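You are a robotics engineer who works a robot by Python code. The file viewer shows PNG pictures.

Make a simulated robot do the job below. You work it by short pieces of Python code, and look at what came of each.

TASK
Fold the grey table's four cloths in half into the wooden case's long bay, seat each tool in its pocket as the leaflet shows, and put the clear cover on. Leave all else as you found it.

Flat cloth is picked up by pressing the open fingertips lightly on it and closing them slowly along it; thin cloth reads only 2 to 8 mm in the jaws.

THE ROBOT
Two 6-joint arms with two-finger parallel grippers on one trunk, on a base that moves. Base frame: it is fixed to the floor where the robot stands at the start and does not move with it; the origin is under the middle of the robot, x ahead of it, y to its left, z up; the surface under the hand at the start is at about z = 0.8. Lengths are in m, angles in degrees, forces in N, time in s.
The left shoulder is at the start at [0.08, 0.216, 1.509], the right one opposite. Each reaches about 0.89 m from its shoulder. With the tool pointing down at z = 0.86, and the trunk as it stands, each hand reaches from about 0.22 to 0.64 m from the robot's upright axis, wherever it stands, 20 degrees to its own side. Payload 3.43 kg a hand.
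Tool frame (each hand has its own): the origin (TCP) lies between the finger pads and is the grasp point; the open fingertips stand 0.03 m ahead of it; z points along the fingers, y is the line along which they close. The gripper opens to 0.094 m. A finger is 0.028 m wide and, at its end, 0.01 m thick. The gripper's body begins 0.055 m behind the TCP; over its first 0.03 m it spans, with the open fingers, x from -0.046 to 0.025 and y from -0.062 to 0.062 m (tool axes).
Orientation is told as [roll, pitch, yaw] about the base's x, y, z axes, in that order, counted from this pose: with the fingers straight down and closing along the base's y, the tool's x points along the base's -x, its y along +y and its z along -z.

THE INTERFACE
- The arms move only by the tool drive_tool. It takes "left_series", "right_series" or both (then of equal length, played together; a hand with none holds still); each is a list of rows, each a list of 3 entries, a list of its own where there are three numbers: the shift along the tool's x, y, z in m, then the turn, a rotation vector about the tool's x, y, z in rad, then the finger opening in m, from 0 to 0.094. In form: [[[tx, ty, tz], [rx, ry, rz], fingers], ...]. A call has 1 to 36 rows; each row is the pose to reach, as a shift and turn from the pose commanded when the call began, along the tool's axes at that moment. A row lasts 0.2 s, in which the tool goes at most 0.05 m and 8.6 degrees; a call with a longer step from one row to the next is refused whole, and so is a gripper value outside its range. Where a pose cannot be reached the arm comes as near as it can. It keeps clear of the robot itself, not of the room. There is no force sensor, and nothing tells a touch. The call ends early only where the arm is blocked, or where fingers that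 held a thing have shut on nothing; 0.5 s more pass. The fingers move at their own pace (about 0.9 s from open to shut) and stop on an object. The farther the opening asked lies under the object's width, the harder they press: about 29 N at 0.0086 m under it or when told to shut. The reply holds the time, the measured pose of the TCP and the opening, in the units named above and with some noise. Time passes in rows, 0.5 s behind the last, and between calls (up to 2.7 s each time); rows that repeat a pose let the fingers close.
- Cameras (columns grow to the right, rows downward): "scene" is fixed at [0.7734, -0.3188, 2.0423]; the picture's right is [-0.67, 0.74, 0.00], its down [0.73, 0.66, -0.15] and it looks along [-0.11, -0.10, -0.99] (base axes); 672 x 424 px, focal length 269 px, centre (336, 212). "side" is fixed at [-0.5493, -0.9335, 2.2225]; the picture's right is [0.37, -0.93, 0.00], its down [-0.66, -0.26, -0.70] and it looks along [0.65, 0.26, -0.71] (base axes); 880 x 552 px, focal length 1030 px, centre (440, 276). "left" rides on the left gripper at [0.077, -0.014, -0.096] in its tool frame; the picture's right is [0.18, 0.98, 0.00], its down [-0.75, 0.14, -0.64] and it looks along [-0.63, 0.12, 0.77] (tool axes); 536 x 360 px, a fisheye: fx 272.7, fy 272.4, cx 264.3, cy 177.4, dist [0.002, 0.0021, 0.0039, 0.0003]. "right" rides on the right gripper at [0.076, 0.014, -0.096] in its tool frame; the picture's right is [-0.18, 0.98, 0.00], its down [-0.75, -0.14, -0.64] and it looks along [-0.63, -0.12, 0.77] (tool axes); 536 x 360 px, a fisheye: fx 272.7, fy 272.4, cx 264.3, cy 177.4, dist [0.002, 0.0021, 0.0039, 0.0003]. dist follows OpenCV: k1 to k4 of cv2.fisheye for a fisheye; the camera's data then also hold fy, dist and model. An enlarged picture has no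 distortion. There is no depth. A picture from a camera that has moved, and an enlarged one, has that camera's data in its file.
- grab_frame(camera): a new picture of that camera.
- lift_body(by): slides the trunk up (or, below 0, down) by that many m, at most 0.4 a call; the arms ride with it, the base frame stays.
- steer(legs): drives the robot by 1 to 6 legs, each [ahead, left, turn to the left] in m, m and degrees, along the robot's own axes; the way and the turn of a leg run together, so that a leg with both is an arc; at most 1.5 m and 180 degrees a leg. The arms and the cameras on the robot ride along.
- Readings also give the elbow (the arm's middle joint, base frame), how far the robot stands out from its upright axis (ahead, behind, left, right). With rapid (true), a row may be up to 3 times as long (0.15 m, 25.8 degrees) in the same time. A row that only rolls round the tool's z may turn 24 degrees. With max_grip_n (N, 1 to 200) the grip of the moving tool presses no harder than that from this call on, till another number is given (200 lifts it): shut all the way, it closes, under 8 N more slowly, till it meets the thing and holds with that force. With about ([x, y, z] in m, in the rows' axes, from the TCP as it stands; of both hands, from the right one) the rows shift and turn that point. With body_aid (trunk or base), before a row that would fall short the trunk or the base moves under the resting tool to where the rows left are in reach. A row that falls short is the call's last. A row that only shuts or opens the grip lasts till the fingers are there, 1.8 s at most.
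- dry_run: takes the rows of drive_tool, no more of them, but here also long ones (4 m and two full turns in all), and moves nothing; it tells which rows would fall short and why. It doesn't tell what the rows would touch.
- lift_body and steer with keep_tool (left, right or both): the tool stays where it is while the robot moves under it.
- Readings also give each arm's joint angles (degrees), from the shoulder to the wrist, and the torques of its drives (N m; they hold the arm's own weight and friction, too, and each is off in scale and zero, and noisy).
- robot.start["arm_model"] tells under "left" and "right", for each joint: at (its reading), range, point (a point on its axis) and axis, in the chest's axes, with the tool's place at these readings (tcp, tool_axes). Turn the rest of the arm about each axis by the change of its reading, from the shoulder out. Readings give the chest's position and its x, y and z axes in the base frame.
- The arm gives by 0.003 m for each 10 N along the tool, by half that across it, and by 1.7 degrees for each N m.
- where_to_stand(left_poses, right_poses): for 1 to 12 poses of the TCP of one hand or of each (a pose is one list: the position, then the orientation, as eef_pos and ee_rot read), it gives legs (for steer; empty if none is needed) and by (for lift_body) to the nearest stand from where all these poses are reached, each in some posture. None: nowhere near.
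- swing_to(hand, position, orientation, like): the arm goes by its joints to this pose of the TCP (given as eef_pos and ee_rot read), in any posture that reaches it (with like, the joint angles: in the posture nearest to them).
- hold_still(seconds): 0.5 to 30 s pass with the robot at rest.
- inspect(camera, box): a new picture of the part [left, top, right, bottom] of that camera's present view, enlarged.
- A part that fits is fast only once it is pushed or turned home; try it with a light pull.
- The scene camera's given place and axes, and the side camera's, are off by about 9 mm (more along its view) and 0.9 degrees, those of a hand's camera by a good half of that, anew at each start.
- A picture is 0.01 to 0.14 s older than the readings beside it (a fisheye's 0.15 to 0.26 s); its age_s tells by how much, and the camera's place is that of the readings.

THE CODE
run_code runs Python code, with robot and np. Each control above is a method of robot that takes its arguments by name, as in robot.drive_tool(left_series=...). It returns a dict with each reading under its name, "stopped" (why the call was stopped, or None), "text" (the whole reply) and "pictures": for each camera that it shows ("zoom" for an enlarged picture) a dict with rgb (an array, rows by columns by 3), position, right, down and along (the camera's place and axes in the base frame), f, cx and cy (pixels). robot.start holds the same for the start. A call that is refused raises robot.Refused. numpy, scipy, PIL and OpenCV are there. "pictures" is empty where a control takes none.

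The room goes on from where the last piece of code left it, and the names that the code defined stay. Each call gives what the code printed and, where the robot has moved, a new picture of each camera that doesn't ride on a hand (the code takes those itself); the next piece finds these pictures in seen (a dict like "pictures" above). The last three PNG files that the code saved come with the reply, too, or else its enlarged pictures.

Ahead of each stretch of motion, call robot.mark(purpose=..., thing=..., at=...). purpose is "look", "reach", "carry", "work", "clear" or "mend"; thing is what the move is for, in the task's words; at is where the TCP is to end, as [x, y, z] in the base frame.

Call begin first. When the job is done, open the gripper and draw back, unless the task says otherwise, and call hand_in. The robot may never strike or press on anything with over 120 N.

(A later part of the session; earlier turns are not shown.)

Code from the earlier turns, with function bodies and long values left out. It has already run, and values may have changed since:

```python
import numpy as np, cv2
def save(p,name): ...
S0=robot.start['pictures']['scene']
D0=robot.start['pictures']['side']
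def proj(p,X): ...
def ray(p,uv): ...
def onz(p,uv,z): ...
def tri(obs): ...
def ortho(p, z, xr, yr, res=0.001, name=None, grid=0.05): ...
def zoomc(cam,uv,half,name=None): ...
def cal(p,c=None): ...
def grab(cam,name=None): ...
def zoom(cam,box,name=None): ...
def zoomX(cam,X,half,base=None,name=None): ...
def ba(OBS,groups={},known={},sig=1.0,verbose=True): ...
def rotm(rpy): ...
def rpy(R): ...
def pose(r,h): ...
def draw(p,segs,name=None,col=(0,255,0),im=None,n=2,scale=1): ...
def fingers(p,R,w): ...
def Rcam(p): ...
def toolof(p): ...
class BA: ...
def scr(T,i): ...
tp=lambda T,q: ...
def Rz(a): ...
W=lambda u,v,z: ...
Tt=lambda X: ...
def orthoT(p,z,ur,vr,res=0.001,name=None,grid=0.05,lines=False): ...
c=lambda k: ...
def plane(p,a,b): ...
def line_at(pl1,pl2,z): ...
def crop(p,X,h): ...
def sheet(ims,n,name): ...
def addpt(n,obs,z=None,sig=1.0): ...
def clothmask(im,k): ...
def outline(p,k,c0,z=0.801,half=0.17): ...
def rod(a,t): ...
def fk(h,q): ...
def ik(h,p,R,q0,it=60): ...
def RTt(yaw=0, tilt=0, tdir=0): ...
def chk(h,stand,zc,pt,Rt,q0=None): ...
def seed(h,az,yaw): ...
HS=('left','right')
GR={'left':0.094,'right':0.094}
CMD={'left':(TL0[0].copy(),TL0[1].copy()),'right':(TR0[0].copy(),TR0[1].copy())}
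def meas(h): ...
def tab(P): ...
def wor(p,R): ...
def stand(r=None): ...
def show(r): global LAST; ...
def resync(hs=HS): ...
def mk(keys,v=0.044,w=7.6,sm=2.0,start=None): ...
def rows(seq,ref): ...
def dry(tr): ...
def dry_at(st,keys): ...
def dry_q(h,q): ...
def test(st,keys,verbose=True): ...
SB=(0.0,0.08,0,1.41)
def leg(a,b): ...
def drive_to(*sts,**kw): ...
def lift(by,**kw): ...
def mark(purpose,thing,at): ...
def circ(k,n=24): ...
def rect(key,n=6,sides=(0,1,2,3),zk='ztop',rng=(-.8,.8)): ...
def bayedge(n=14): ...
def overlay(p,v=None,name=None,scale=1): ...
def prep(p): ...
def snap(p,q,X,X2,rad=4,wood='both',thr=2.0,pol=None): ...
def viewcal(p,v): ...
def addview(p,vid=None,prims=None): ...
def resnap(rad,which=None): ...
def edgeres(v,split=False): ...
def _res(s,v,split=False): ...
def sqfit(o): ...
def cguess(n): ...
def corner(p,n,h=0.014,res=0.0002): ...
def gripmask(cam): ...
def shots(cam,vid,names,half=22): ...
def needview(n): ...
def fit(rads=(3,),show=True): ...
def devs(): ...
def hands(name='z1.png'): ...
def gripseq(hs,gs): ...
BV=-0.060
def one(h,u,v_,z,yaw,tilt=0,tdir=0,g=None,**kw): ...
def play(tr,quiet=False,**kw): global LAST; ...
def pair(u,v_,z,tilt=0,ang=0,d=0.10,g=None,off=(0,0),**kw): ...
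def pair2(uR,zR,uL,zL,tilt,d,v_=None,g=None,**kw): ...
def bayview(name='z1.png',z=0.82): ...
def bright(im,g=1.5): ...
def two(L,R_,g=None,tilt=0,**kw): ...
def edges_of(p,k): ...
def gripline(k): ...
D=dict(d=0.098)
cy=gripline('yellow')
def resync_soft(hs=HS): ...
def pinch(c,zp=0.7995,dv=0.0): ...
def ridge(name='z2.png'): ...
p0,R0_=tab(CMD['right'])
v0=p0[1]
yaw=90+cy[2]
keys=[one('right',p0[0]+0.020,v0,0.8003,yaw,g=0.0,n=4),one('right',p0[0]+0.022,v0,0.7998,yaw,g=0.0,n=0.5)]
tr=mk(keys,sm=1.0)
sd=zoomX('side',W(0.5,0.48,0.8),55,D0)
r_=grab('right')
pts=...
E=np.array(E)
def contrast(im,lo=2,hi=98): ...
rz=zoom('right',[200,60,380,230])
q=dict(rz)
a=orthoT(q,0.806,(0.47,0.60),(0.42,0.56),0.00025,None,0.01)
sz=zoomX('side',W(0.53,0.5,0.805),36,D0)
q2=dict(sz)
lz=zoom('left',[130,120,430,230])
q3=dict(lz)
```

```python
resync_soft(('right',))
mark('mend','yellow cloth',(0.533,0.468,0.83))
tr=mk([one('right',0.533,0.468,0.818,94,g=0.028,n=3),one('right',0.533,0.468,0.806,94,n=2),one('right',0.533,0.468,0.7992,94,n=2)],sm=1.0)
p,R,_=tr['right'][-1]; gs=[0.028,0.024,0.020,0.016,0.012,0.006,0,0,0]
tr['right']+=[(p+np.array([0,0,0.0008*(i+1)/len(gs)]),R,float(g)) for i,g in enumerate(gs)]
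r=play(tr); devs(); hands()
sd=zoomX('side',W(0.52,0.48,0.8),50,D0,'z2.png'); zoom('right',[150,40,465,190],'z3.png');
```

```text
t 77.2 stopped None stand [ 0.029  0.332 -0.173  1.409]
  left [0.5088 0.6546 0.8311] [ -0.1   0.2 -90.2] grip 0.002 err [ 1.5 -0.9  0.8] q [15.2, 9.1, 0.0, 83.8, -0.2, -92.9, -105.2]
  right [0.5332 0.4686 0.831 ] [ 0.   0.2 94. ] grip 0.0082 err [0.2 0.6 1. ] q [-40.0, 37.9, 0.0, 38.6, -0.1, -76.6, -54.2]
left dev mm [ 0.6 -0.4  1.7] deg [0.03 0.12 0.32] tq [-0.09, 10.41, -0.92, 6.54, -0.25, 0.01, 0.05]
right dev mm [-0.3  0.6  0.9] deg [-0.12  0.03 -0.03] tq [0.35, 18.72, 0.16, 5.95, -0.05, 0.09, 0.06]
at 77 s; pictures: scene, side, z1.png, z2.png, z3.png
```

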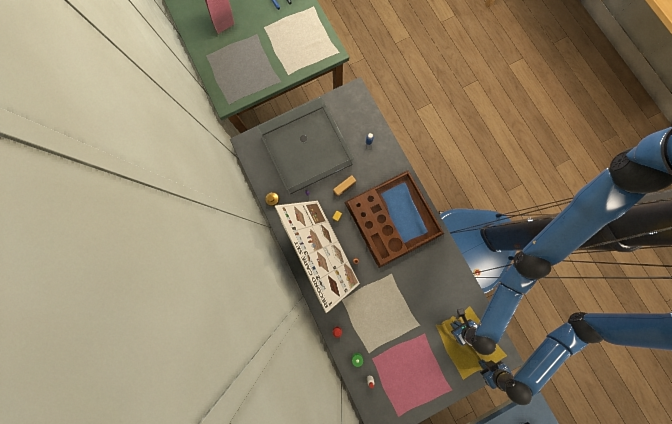

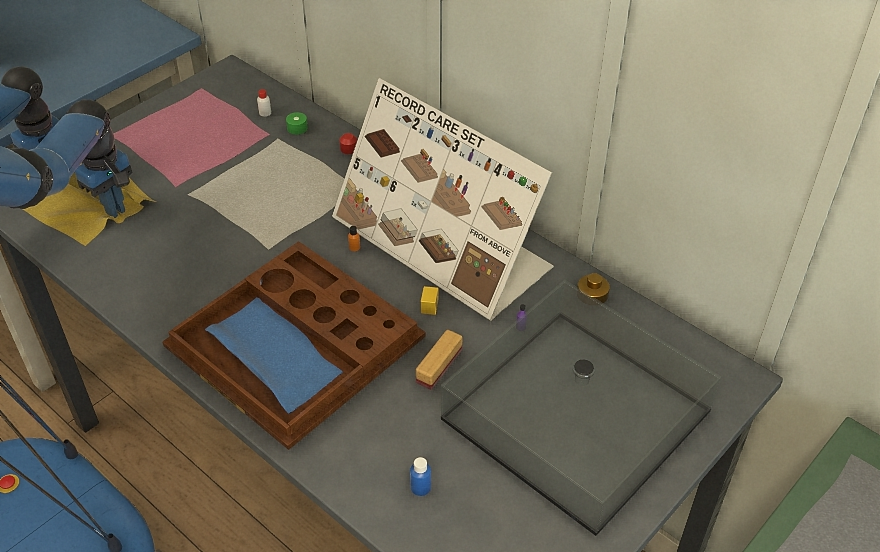

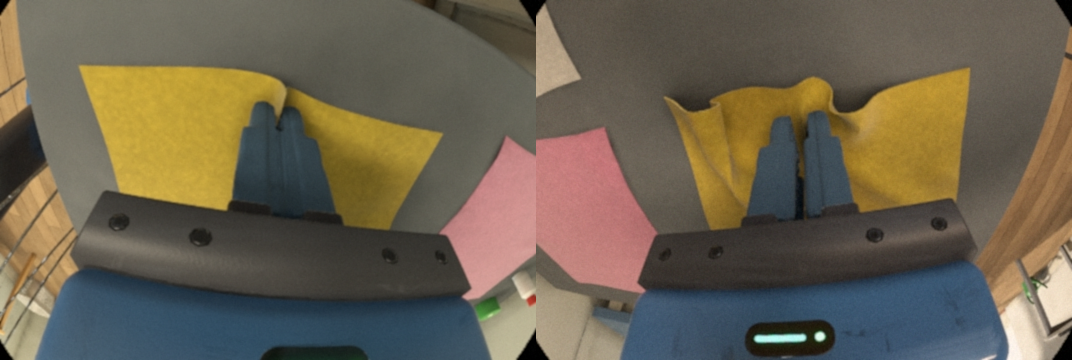

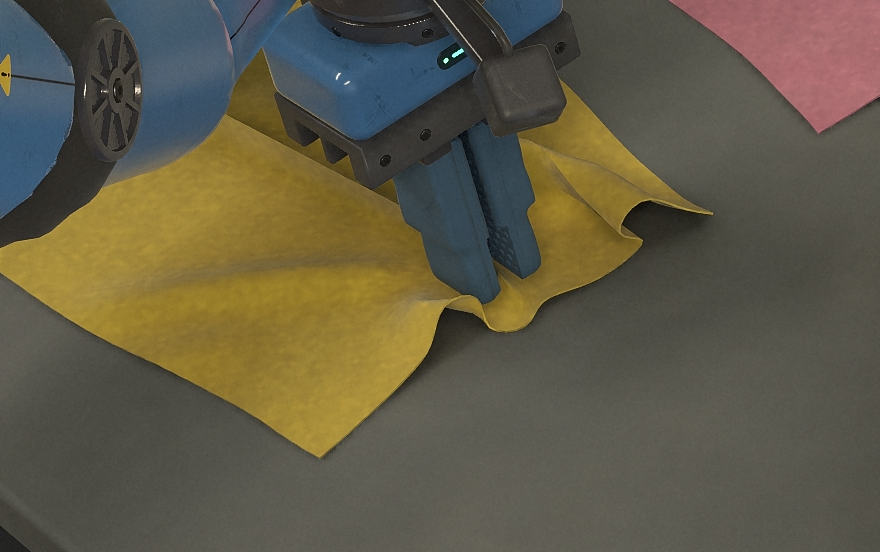

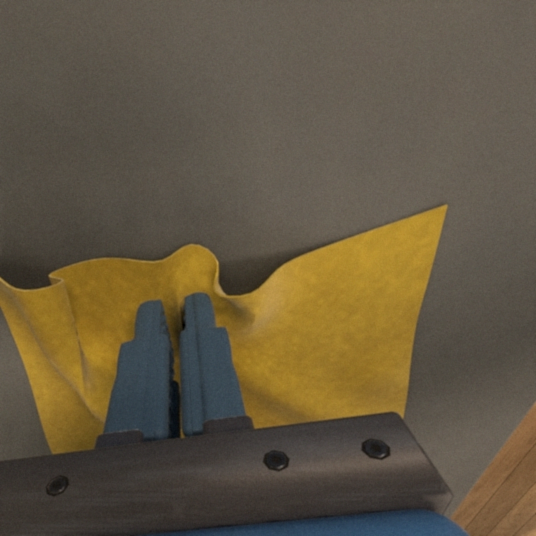

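```python
a=zoom('right',[235,95,300,225]); b=zoomX('side',W(0.533,0.47,0.815),18,D0); c_=zoomX('scene',W(0.52,0.53,0.81),26,S0)
sheet([bright(a['rgb'],2.0),bright(b['rgb'],1.6)],2,'z1.png'); save(c_,'z2.png')
orthoT(zoomX('scene',W(0.51,0.556,0.8),46,S0),0.801,(0.34,0.68),(0.38,0.73),0.0005,'z3.png',0.02);
```

```text
at 77 s; pictures: z1.png, z2.png, z3.png
```

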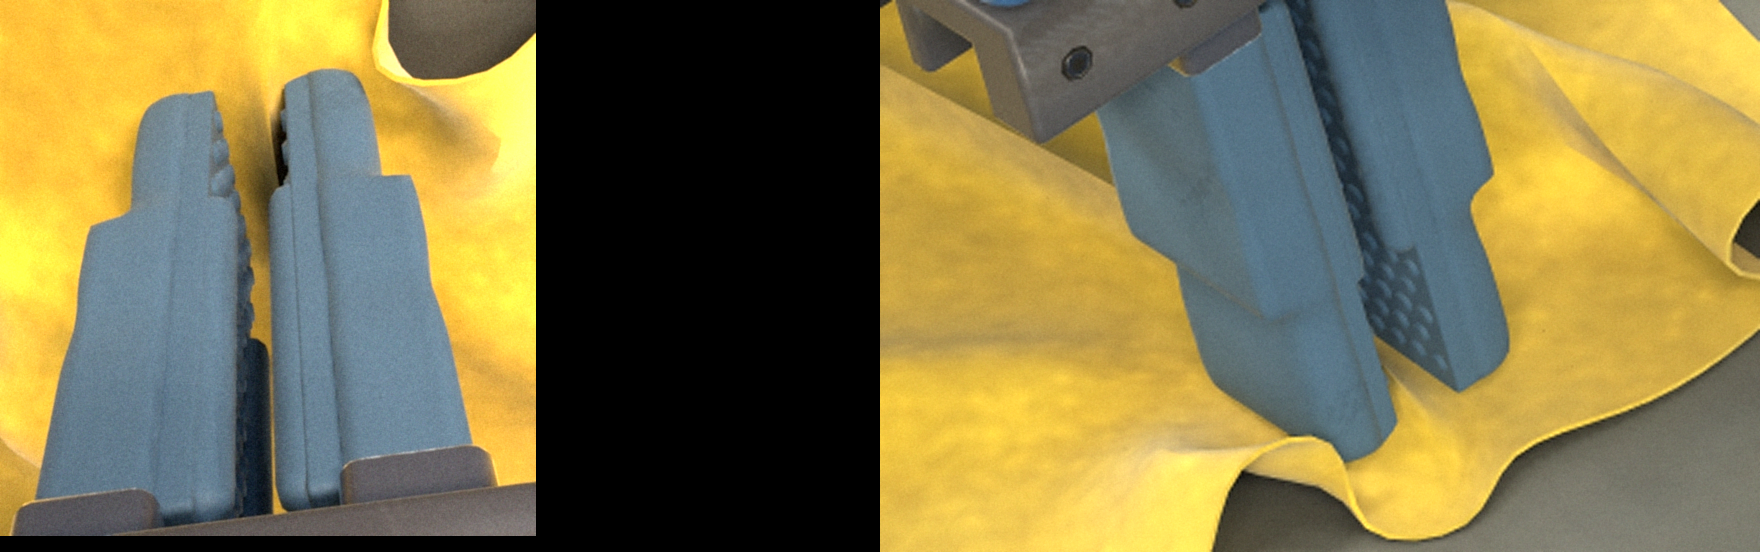

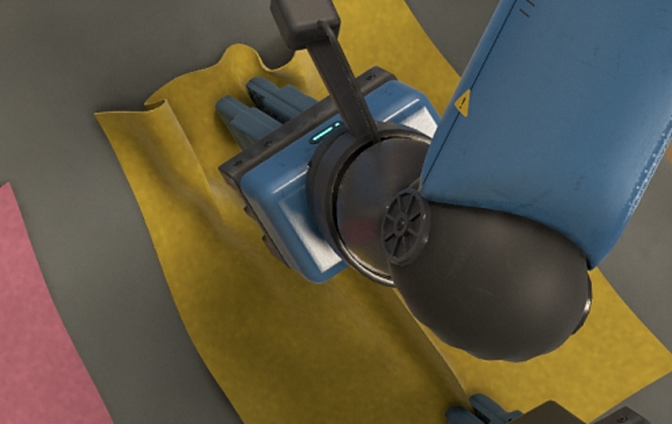

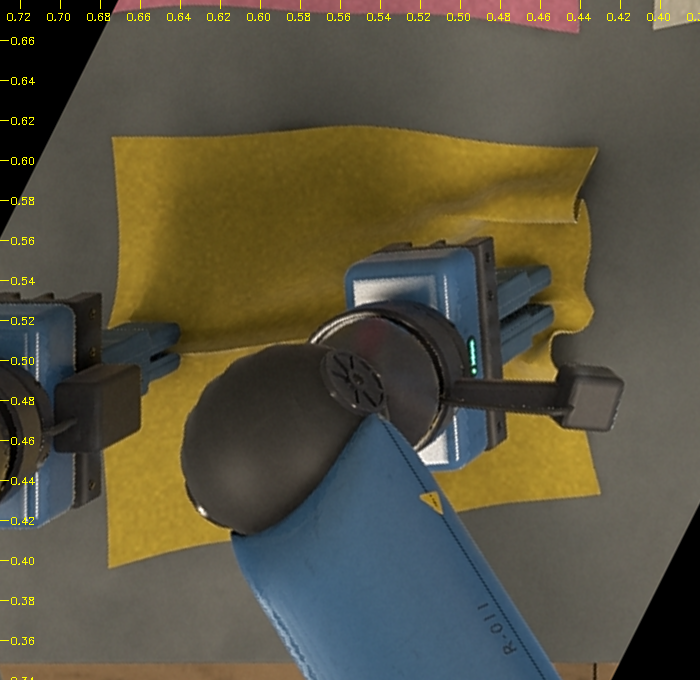

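```python
mark('carry','yellow cloth',(0.52,0.56,0.88))
def up(dz,**kw):
    k=dict(kw)
    for h in HS: p,R=tab(CMD[h]); k[h]=(p+np.array([0,0,dz]),R,None)
    return k
tr=mk([up(0.006,n=4),up(0.05,n=4)],sm=1.0)
try: r=play(tr)
except RuntimeError as e: print(e)
hands(); sd=zoomX('side',W(0.52,0.50,0.82),60,D0,'z2.png'); orthoT(zoomX('scene',W(0.51,0.556,0.8),46,S0),0.801,(0.34,0.68),(0.38,0.73),0.0005,'z3.png',0.02);
```

```text
t 79.5 stopped None stand [ 0.03   0.332 -0.173  1.409]
  left [0.509  0.655  0.8808] [ -0.1   0.2 -90.2] grip 0.002 err [ 1.8 -0.5  0.5] q [15.2, 9.2, 0.0, 92.6, -0.2, -101.8, -105.3]
  right [0.5332 0.4682 0.8797] [ 0.1  0.1 94. ] grip 0.002 err [ 0.2  0.2 -0.3] q [-39.9, 34.5, 0.0, 53.9, -0.1, -88.5, -54.3]
at 79 s; pictures: scene, side, z1.png, z2.png, z3.png
```

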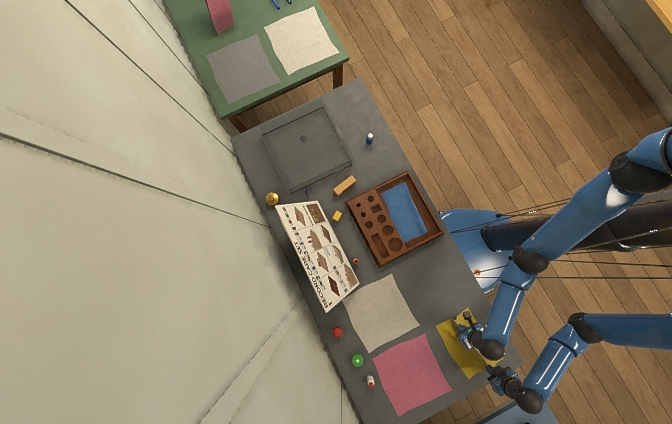

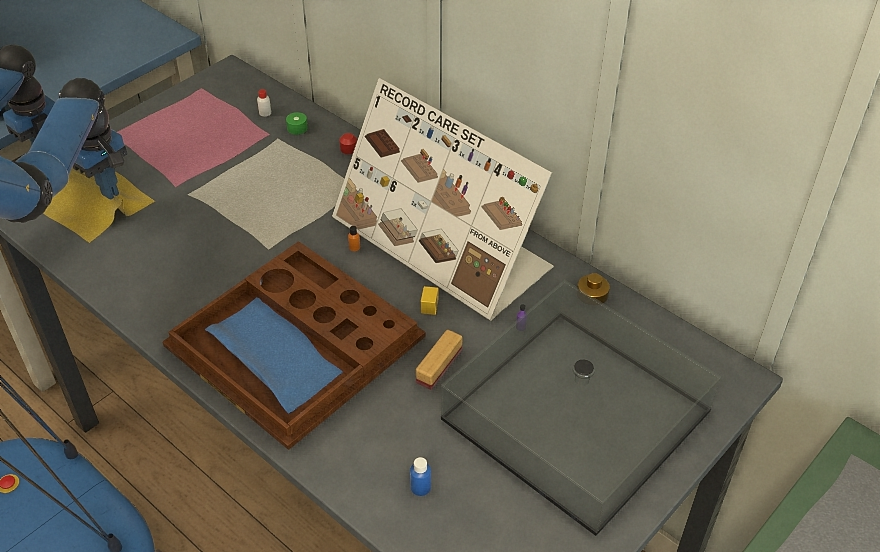

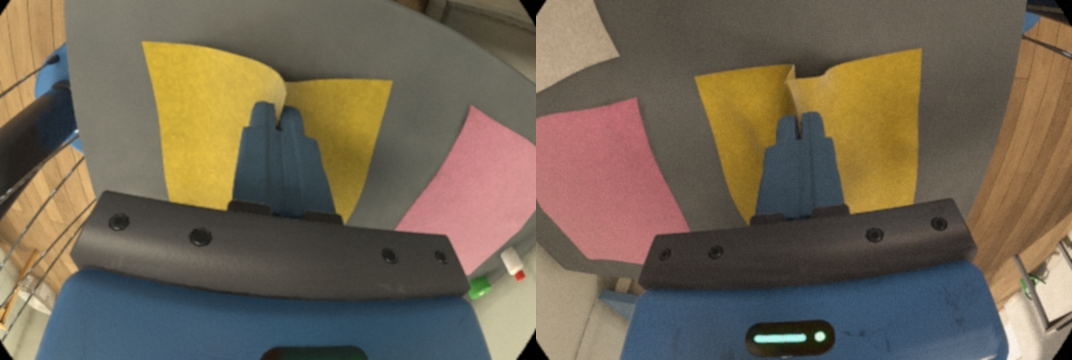

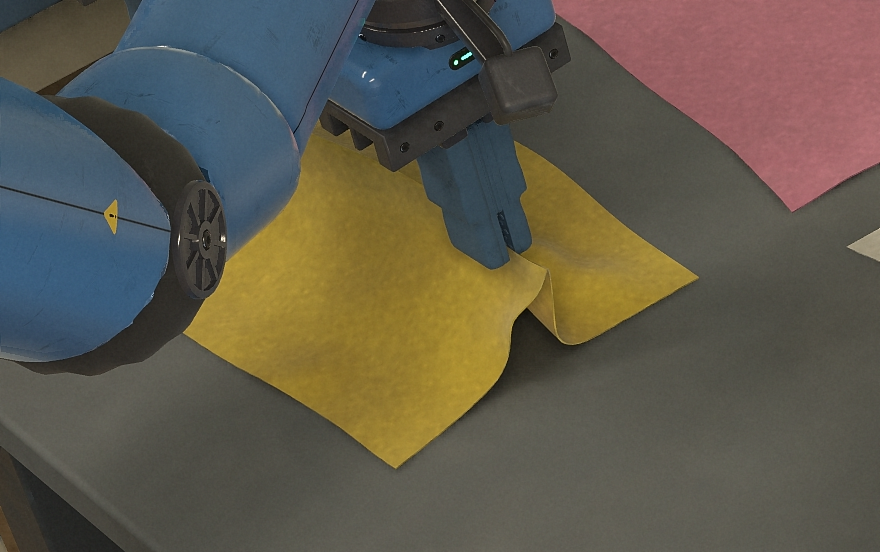

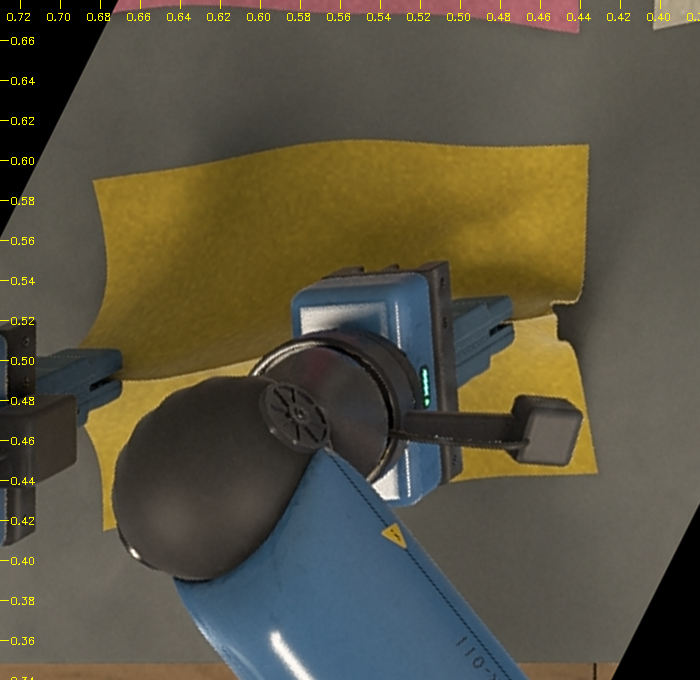

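```python
kw=dict(d=0.094,off=(0.008,0))
mark('carry','yellow cloth',(0.535,BV,0.995))
tr=mk([pair(0.52,0.561,0.90,0,6,v=0.02,**kw),pair(0.525,0.555,0.95,6,4,v=0.025,**kw),pair(0.535,0.48,0.972,14,2,v=0.03,**kw),pair(0.565,0.195,0.972,20,0,v=0.032,**kw)],sm=3)
t=dry(tr); assert 'every' in t,t
r=play(tr)
drive_to(SB)
hands(); sd=zoomX('side',W(0.535,BV,0.90),130,D0,'z2.png'); zoomX('scene',W(0.535,BV,0.90),55,S0,'z3.png');
```

```text
t 84.2 stopped None stand [ 0.03   0.332 -0.173  1.409]
  left [0.5594 0.2881 0.9915] [ 19.9   0.  -89.9] grip 0.002 err [ 1.9 -0.9 -1.2] q [-34.2, 19.7, 0.0, 96.0, -11.3, -98.9, -59.0]
  right [0.5554 0.1009 1.0001] [-20.1   0.   90.1] grip 0.002 err [ 0.6 -0.1 -0.1] q [2.1, 8.0, 0.0, 114.1, 0.9, -102.0, -92.1]
t 86.8 stopped None stand [-0.     0.081  0.114  1.409]
  left [0.5294 0.041  0.9917] [ 20.    0.4 -89.7] grip 0.002 err [ 0.8 -0.6 -0.6] q [-34.3, 19.6, 0.0, 96.1, -11.6, -98.9, -59.1]
  right [ 0.5262 -0.146   0.9999] [-20.1  -0.1  90.4] grip 0.002 err [ 0.6 -0.3  0.1] q [2.0, 8.0, 0.0, 114.2, 0.9, -102.0, -92.0]
at 87 s; pictures: scene, side, z1.png, z2.png, z3.png
```

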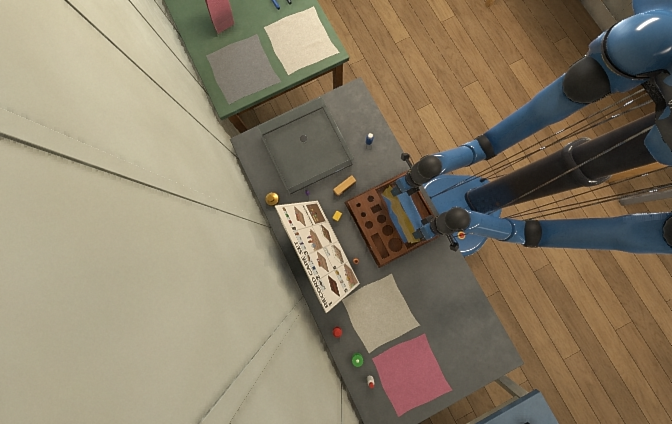

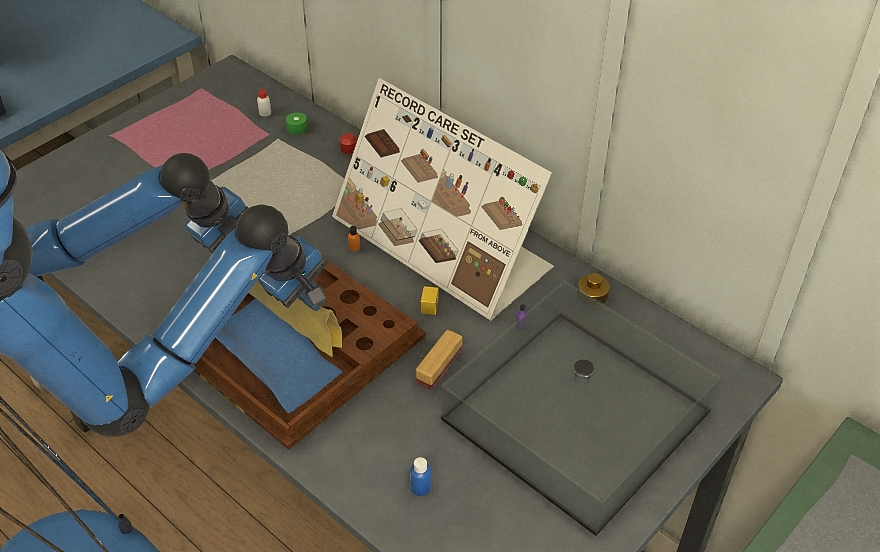

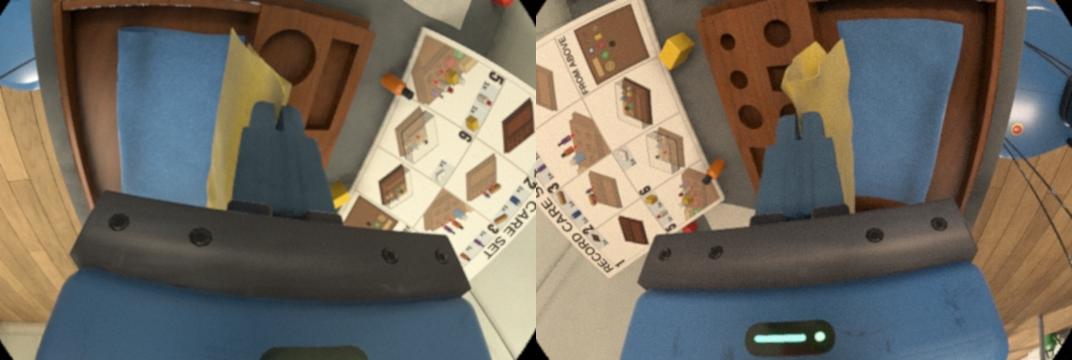

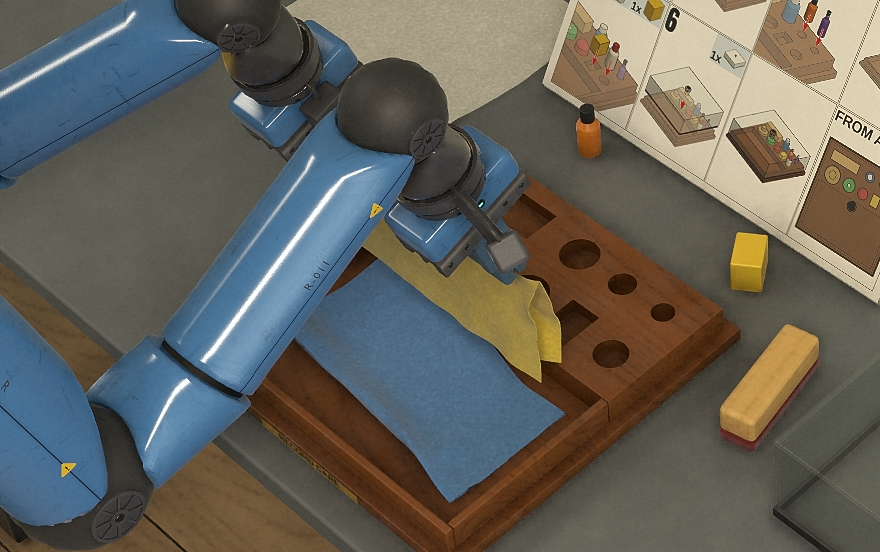

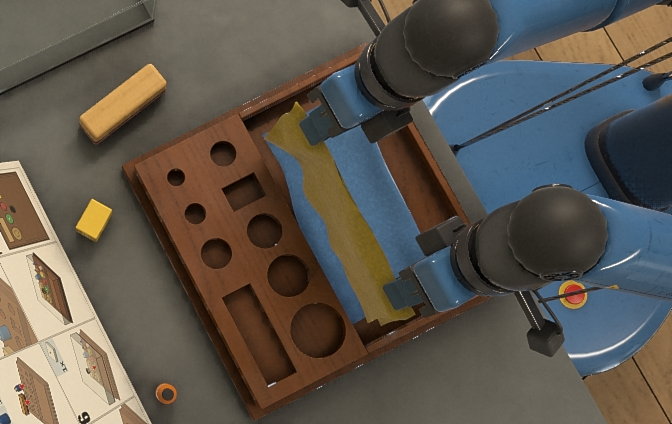

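```python
rr=grab('right'); ll=grab('left')
for a_,b_ in[((305,39),(541,381)),((281,41),(561,362))]:
    X,res=tri([(cal(rr),a_),(cal(sd),b_)]); print(np.round(Tt(X),4),res)
a=zoom('right',[210,10,340,140]); b=zoom('left',[195,10,325,140]); sheet([b['rgb'],a['rgb']],2,'z1.png')
print([np.round(Tt(onz(cal(ll),np.array((232,28.)),z)),3) for z in(0.85,0.865,0.88)])
```

```text
[ 0.5346 -0.1734  0.8593] [array([0.3, 0.1]), array([ 0.3, -0.1])]
[ 0.5553 -0.1745  0.8653] [array([-0.5, -0.2]), array([-0.6,  0.3])]
[array([0.54 , 0.074, 0.85 ]), array([0.536, 0.076, 0.865]), array([0.532, 0.078, 0.88 ])]
at 87 s; pictures: z1.png
```

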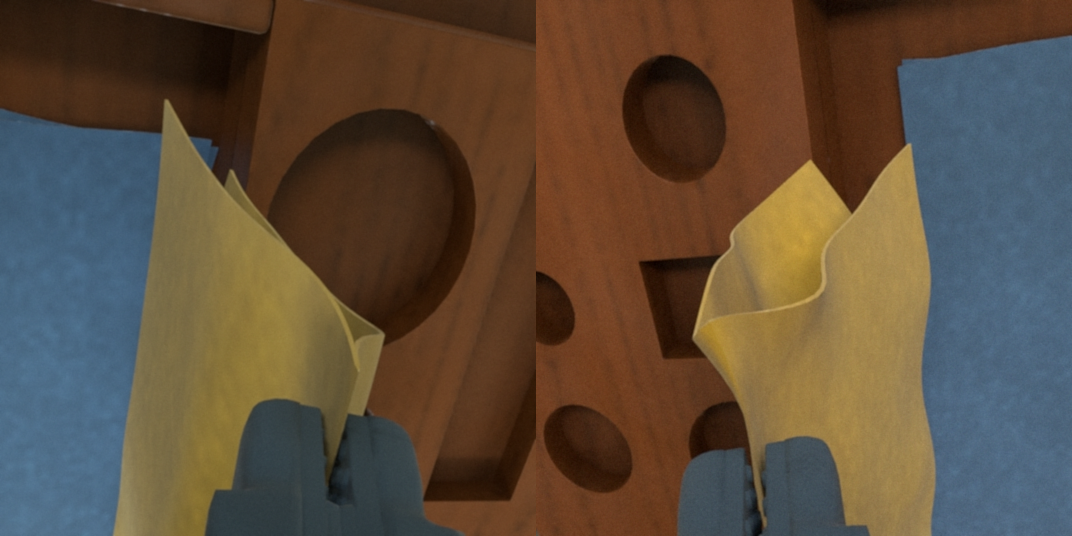

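```python
def lay(thing,zf,LR,LL,d,vm,uf=0.546):
    """zf: top of the pile; LR, LL: hanging lengths under the tips"""
    def P(L):
        s=L/0.106; du=uf-0.547
        return [(0.543+du,zf+L+0.012),(0.536+du,zf+L-0.007),(uf-0.042*s,zf+0.076*s),(uf-0.077*s,zf+0.047*s),(uf+0.002-L,zf+0.020)]
    a,b=P(LR),P(LL)
    mark('work',thing,(a[-1][0]-0.02,vm,zf+0.043))
    keys=[pair2(*a[i],*b[i],t,d,vm,v=0.017 if i==0 else 0.015) for i,t in enumerate((20,22,28,35,40))]
    tr=mk(keys,sm=2); t=dry(tr); assert 'every' in t,t
    play(tr); return a[-1],b[-1]
def letgo(thing,a,b,d,vm,last=None):
    mark('clear',thing,(0.43,vm,0.93))
    k0=pair2(*a,*b,40,d,vm); tr={h:[(k0[h][0],k0[h][1],0.018)] for h in HS}; GR.update(left=0.018,right=0.018)
    s=0.034
    t2=mk([pair2(a[0]-s*.643,a[1]+s*.766,b[0]-s*.643,b[1]+s*.766,40,d,vm,v=0.012),last or pair2(0.43,0.905,0.43,0.905,25,0.098,vm,g=0.034,v=0.03)],sm=2)
    for h in HS: tr[h]+=t2[h]
    t=dry(tr); assert 'every' in t,t
    return play(tr)
resync()
ea,eb=lay('yellow cloth',0.817,0.111,0.105,0.094,-0.061)
hands('z1.png'); bayview('z2.png');
```

```text
t 91.5 stopped None stand [-0.     0.083  0.127  1.409]
  left [0.4251 0.0316 0.8594] [ 40.    0.  -90.1] grip 0.002 err [ 1.4 -1.4 -0.6] q [-51.4, -2.1, 0.0, 93.6, -32.8, -67.5, -32.6]
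  right [ 0.4177 -0.156   0.8601] [-39.8   0.   90. ] grip 0.002 err [-0.  -1.   0.1] q [6.6, -23.2, 0.0, 112.1, 5.4, -49.4, -98.5]
at 91 s; pictures: scene, side, z1.png, z2.png
```

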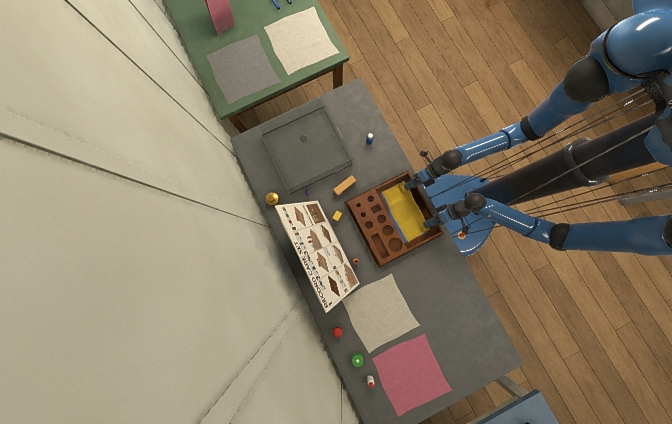

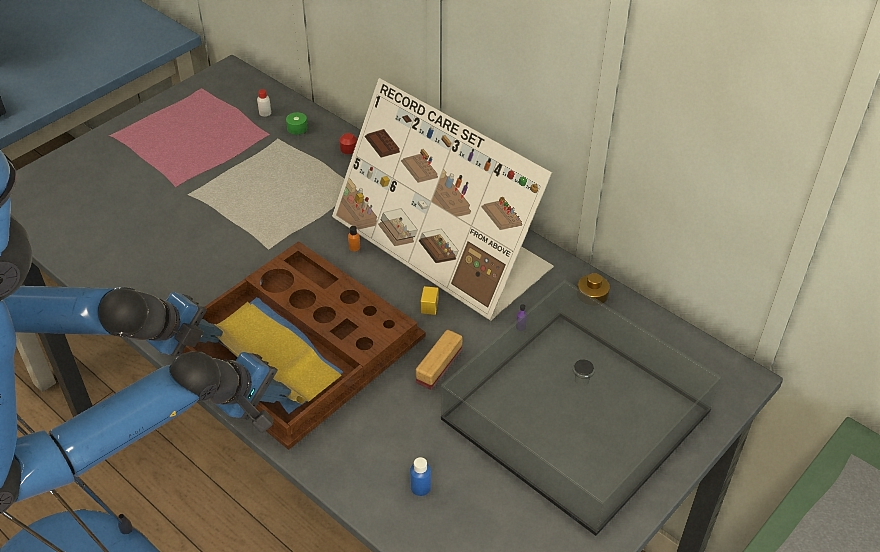

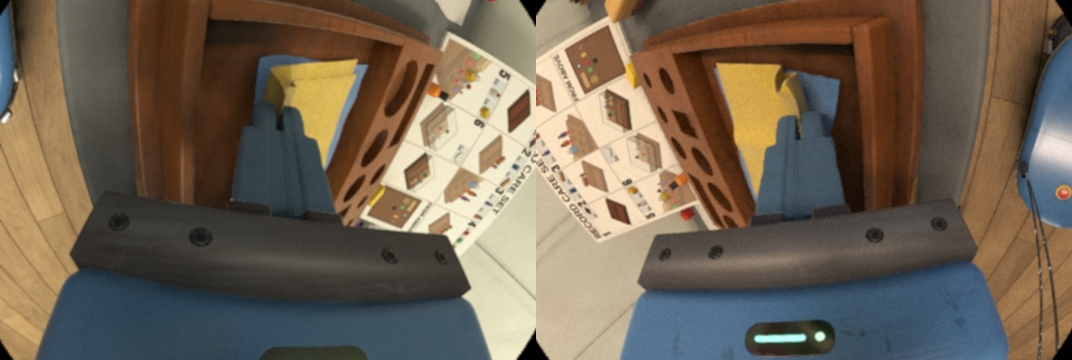

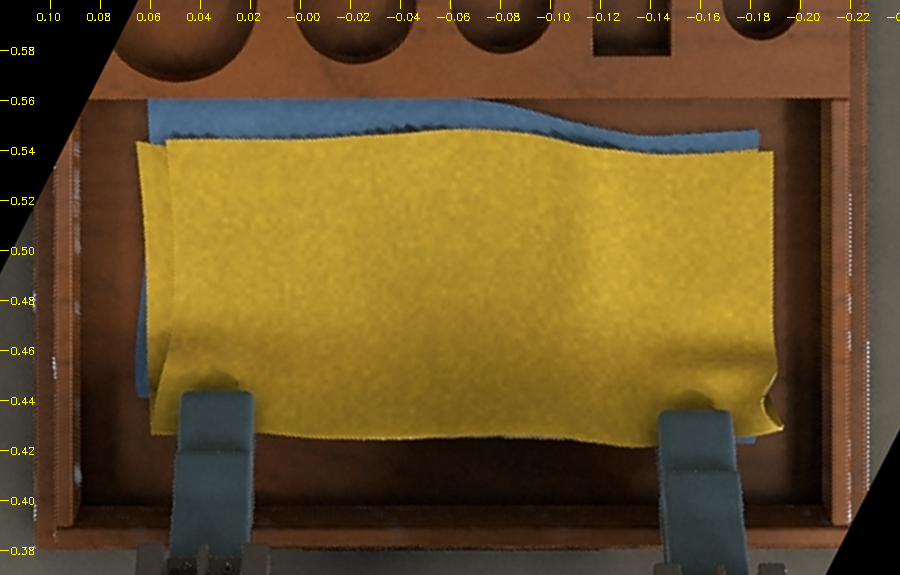

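```python
letgo('yellow cloth',ea,eb,0.094,-0.061,pair2(0.44,0.905,0.44,0.905,25,0.098,-0.05,g=0.034,v=0.03))
cw=gripline('white'); print(cw)
mark('reach','white cloth',(cw[0],cw[1],0.83))
drive_to((0.21,0.25,0))
tr=mk([pair(cw[0]-0.04,cw[1]-0.02,0.87,5,cw[2],g=0.034,**D),pair(cw[0],cw[1],0.822,0,cw[2],**D)]); t=dry(tr); assert 'every' in t,t
r=play(tr); devs(); hands()
for cam in HS: print(cam,[(n,np.round(g,4).tolist(),np.round(1000*(g-cguess(n)),1).tolist()) for _,n,_,g in shots(cam,'x',['whNL','whNR','whFL','whFR'],30)])
bayview('z2.png');
```

```text
t 94.4 stopped None stand [-0.     0.083  0.127  1.409]
  left [0.4278 0.047  0.9309] [ 25.4   0.3 -90.2] grip 0.0339 err [ 0.5 -1.  -1.3] q [-44.2, 2.1, 0.0, 106.8, -17.5, -90.2, -49.2]
  right [ 0.428  -0.1491  0.9316] [-25.2   0.   90. ] grip 0.0339 err [ 0.7 -1.1 -0.6] q [3.7, -13.9, 0.0, 123.0, 1.5, -83.9, -93.4]
(np.float64(0.7961500006663507), np.float64(0.2779984728370984), np.float64(0.48847954816538336))
t 96.9 stopped None stand [0.209 0.247 0.127 1.409]
  left [0.6387 0.2114 0.9316] [ 24.9   0.2 -90.2] grip 0.0339 err [ 0.9 -0.4 -0.7] q [-43.8, 2.5, 0.0, 106.6, -16.9, -90.6, -49.5]
  right [0.6377 0.0151 0.9321] [-25.2   0.   90. ] grip 0.0339 err [ 0.5 -0.3  0.2] q [3.7, -13.8, 0.0, 123.0, 1.4, -84.1, -93.4]
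t 99.1 stopped None stand [0.21  0.249 0.134 1.409]
  left [0.7972 0.3776 0.8514] [ -0.2   0.  -89.6] grip 0.0339 err [ 1.9  1.6 -0.6] q [-9.8, 27.4, 0.0, 60.6, 0.1, -88.2, -79.9]
  right [0.7984 0.1814 0.8521] [-0.1 -0.1 90.3] grip 0.0339 err [1.4 1.4 0.1] q [-16.1, 30.1, 0.0, 56.2, 0.0, -86.2, -74.0]
left dev mm [1.  2.  0.2] deg [-0.18  0.23  0.02] tq [-0.92, 15.54, -0.82, 6.27, -0.11, 0.11, 0.16]
right dev mm [ 1.   1.5 -0. ] deg [ 0.11 -0.09 -0.26] tq [0.44, 18.09, 0.11, 7.25, 0.02, 0.07, 0.01]
left [('whNL', [0.6659, 0.405], [0.6, 1.1]), ('whFL', [0.917, 0.4073], [0.1, 0.6])]
right [('whNR', [0.672, 0.1548], [1.4, -0.6])]
at 99 s; pictures: scene, side, z1.png, z2.png
```

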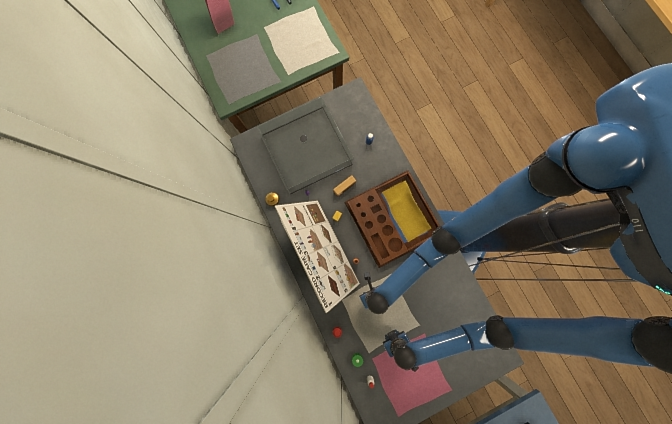

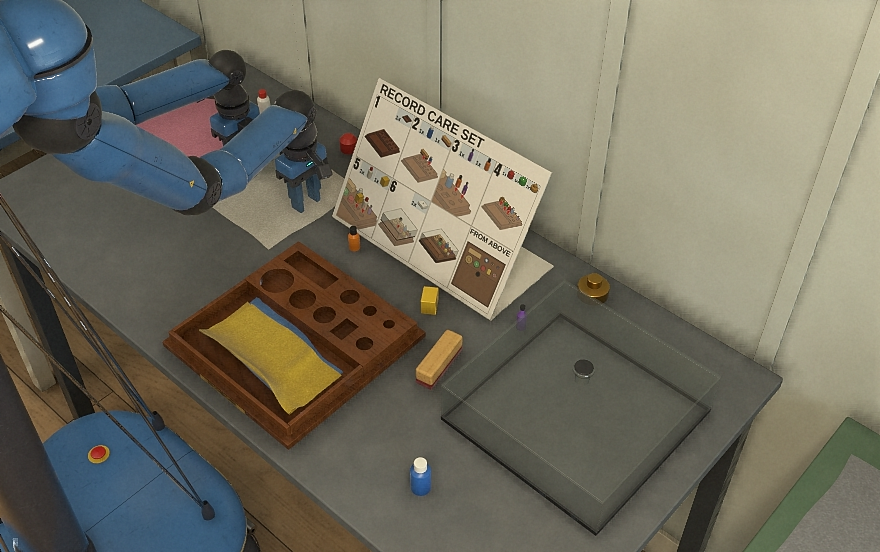

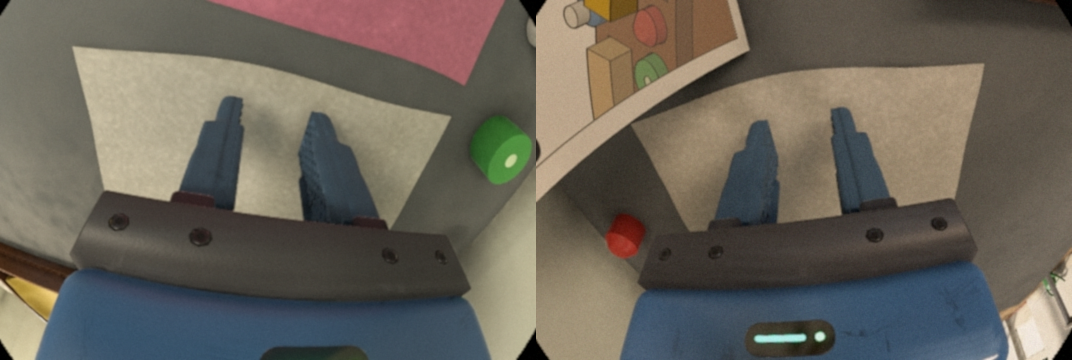

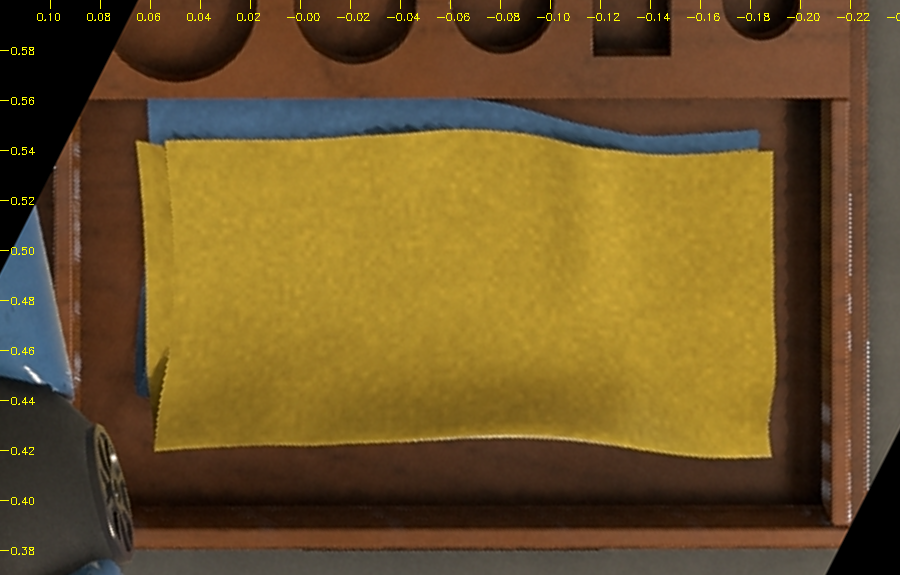

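```python
def pinch(c,zp=0.7993,dv=0.0,w=0.040):
    GR.update(left=w,right=w)
    tr=mk([pair(c[0],c[1]+dv,0.807,0,c[2],n=2.0,**D),pair(c[0],c[1]+dv,zp,0,c[2],n=1.8,**D)],sm=1.0)
    gs=list(np.linspace(w-0.005,0.006,7))+[0.0]*2
    for h in HS:
        p,R,_=tr[h][-1]
        tr[h]+=[(p+np.array([0,0,0.0008*(i+1)/len(gs)]),R,float(g)) for i,g in enumerate(gs)]
    return play(tr)
resync_soft()
mark('work','white cloth',(cw[0],cw[1],0.83))
r=pinch(cw); devs(); hands(); ridge()
```

```text
t 103.8 stopped None stand [0.21  0.249 0.134 1.409]
  left [0.797  0.3743 0.8309] [  0.2   0.5 -89.5] grip 0.0 err [ 1.6 -1.7  0.8] q [-10.4, 28.1, 0.0, 55.7, -0.5, -83.7, -79.1]
  right [0.7968 0.1794 0.831 ] [-0.1  0.3 90.8] grip 0.002 err [-0.2 -0.6  0.9] q [-16.1, 30.9, 0.0, 51.0, -0.3, -81.9, -74.5]
left dev mm [ 0.7 -1.4  1.6] deg [ 0.32 -0.2   0.13] tq [-0.23, 14.2, -1.27, 5.39, 0.13, 0.26, 0.14]
right dev mm [-0.7 -0.5  0.8] deg [-0.28 -0.06  0.25] tq [0.29, 16.82, 0.18, 6.16, -0.06, -0.07, 0.04]
at 104 s; pictures: scene, side, z1.png, z2.png
```

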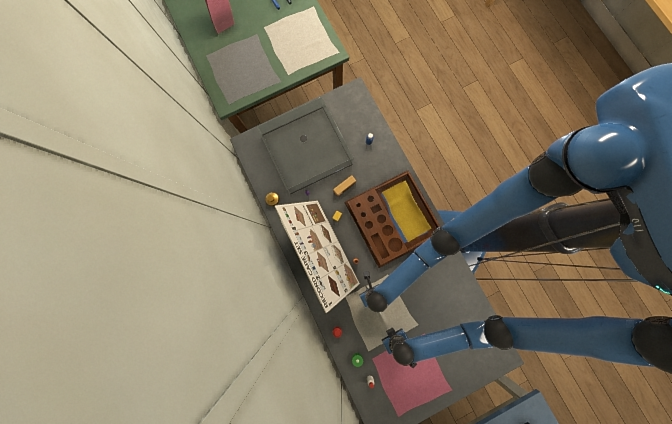

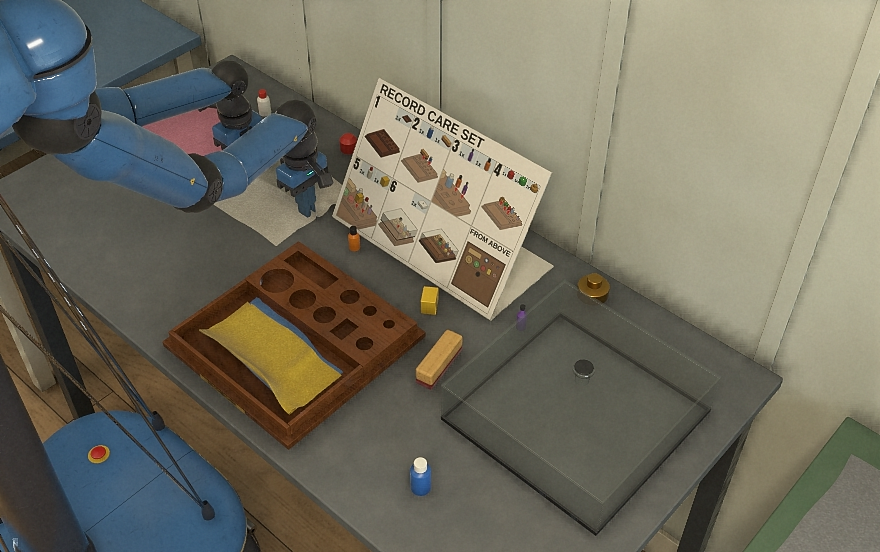

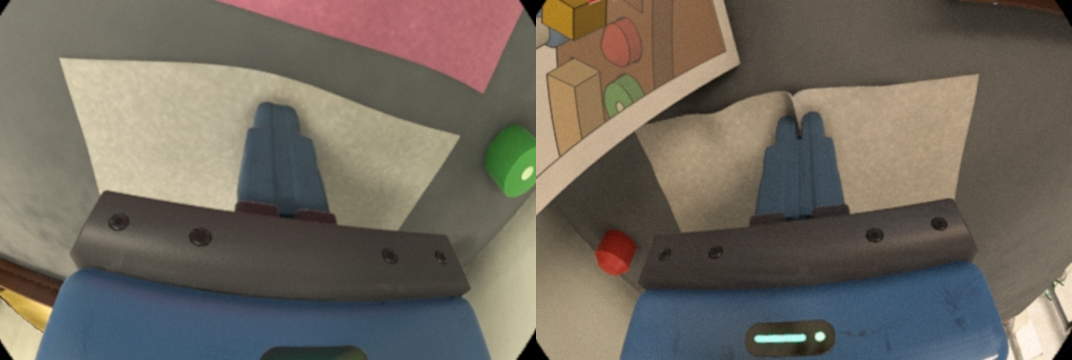

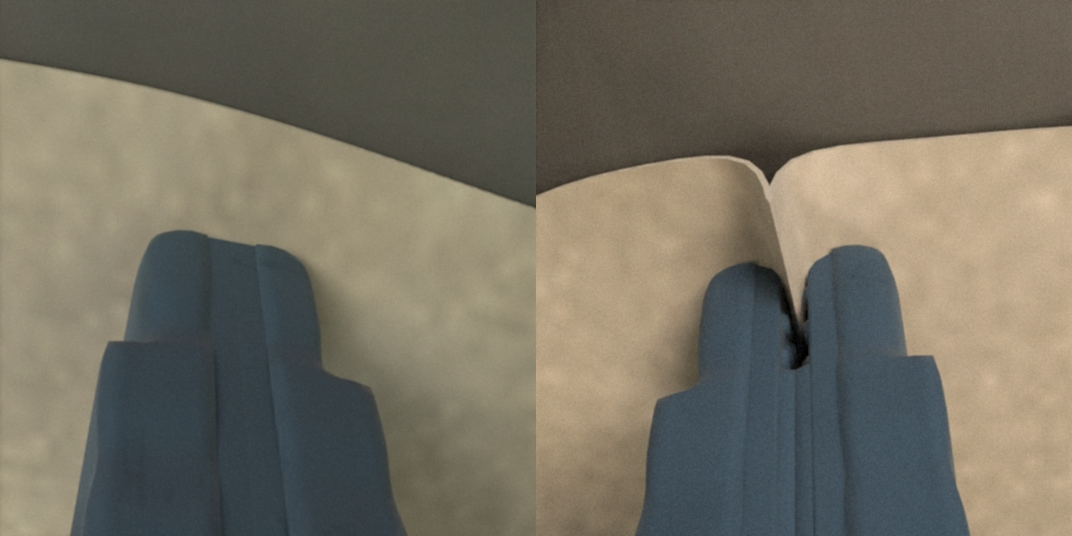

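```python
l=grab('left'); r_=grab('right')
print('L near,far',np.round(Tt(onz(cal(l),np.array([(60,57),(460,136)],float),0.8012)),4))
print('R far,near',np.round(Tt(onz(cal(r_),np.array([(636-536,130),(979-536,73)],float),0.8012)),4))
print([np.round(cguess(n),4) for n in('whNL','whFL','whFR','whNR')])
orthoT(zoomX('scene',W(0.80,0.278,0.8),46,S0),0.801,(0.63,0.97),(0.10,0.45),0.0005,'z1.png',0.02)
zoomX('side',W(0.8,0.22,0.8),55,D0,'z2.png'); zoom('right',[90,50,330,210],'z3.png');
```

```text
L near,far [[0.6719 0.4011 0.8012]
 [0.9151 0.3993 0.8012]]
R far,near [[0.9    0.1539 0.8012]
 [0.6884 0.1504 0.8012]]
[array([0.6653, 0.404 ]), array([0.9168, 0.4066]), array([0.9209, 0.158 ]), array([0.6706, 0.1554])]
at 104 s; pictures: z1.png, z2.png, z3.png
```

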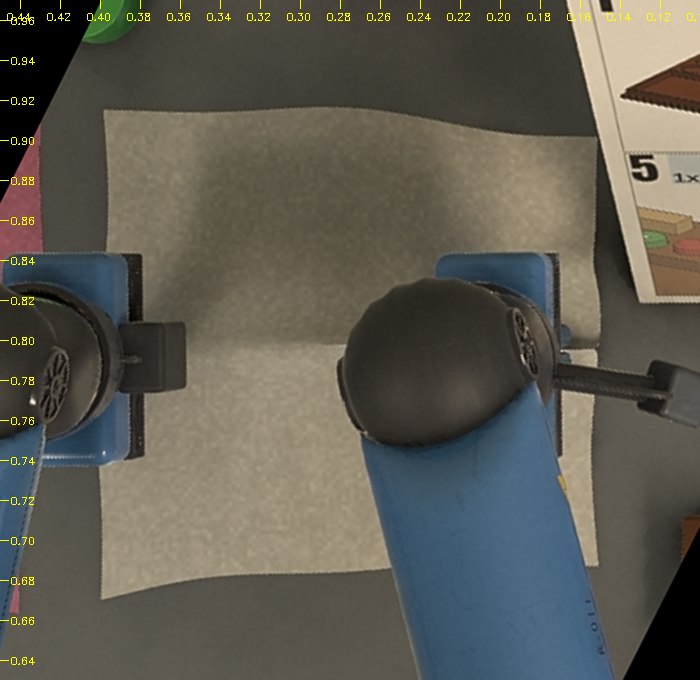

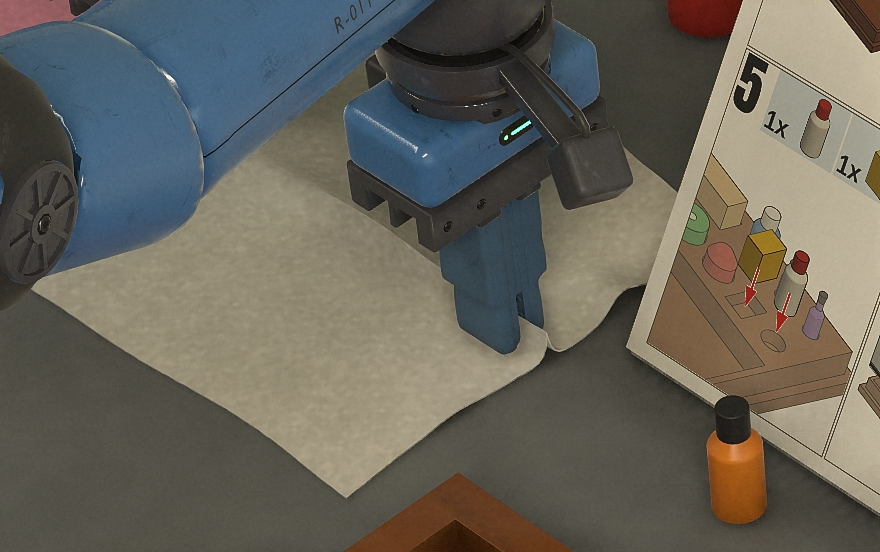

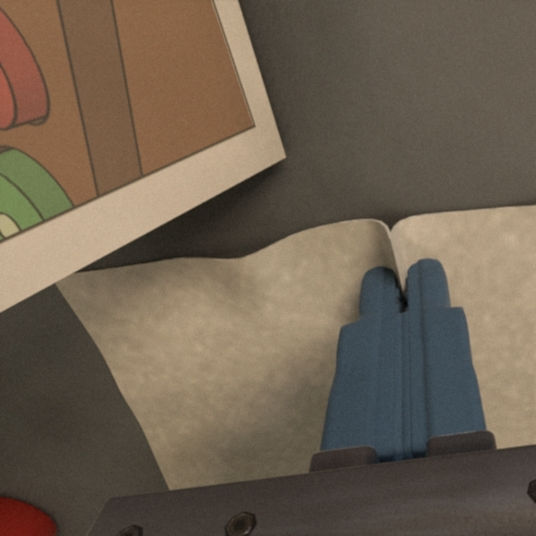

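```python
mark('mend','white cloth',(0.798,0.372,0.83))
yl=-90+cw[2]
tr=mk([one('left',0.7965,0.375,0.812,yl,g=0.0,n=1.5),one('left',0.7975,0.372,0.824,yl,g=0.046,n=3)],sm=1.0)
r=play(tr); hands(); ridge(); zoomX('side',W(0.8,0.30,0.8),55,D0,'z3.png');
```

```text
t 105.4 stopped None stand [0.21  0.249 0.134 1.409]
  left [0.7981 0.3709 0.8533] [  0.3   0.4 -89.4] grip 0.0456 err [ 0.6 -1.1 -0.7] q [-10.8, 27.5, 0.0, 60.9, -0.5, -88.1, -78.8]
  right [0.797  0.1794 0.8309] [ 0.1  0.3 90.8] grip 0.002 err [ 0.  -0.6  0.8] q [-16.1, 31.0, 0.0, 50.8, -0.3, -82.0, -74.6]
at 105 s; pictures: scene, side, z1.png, z2.png, z3.png
```

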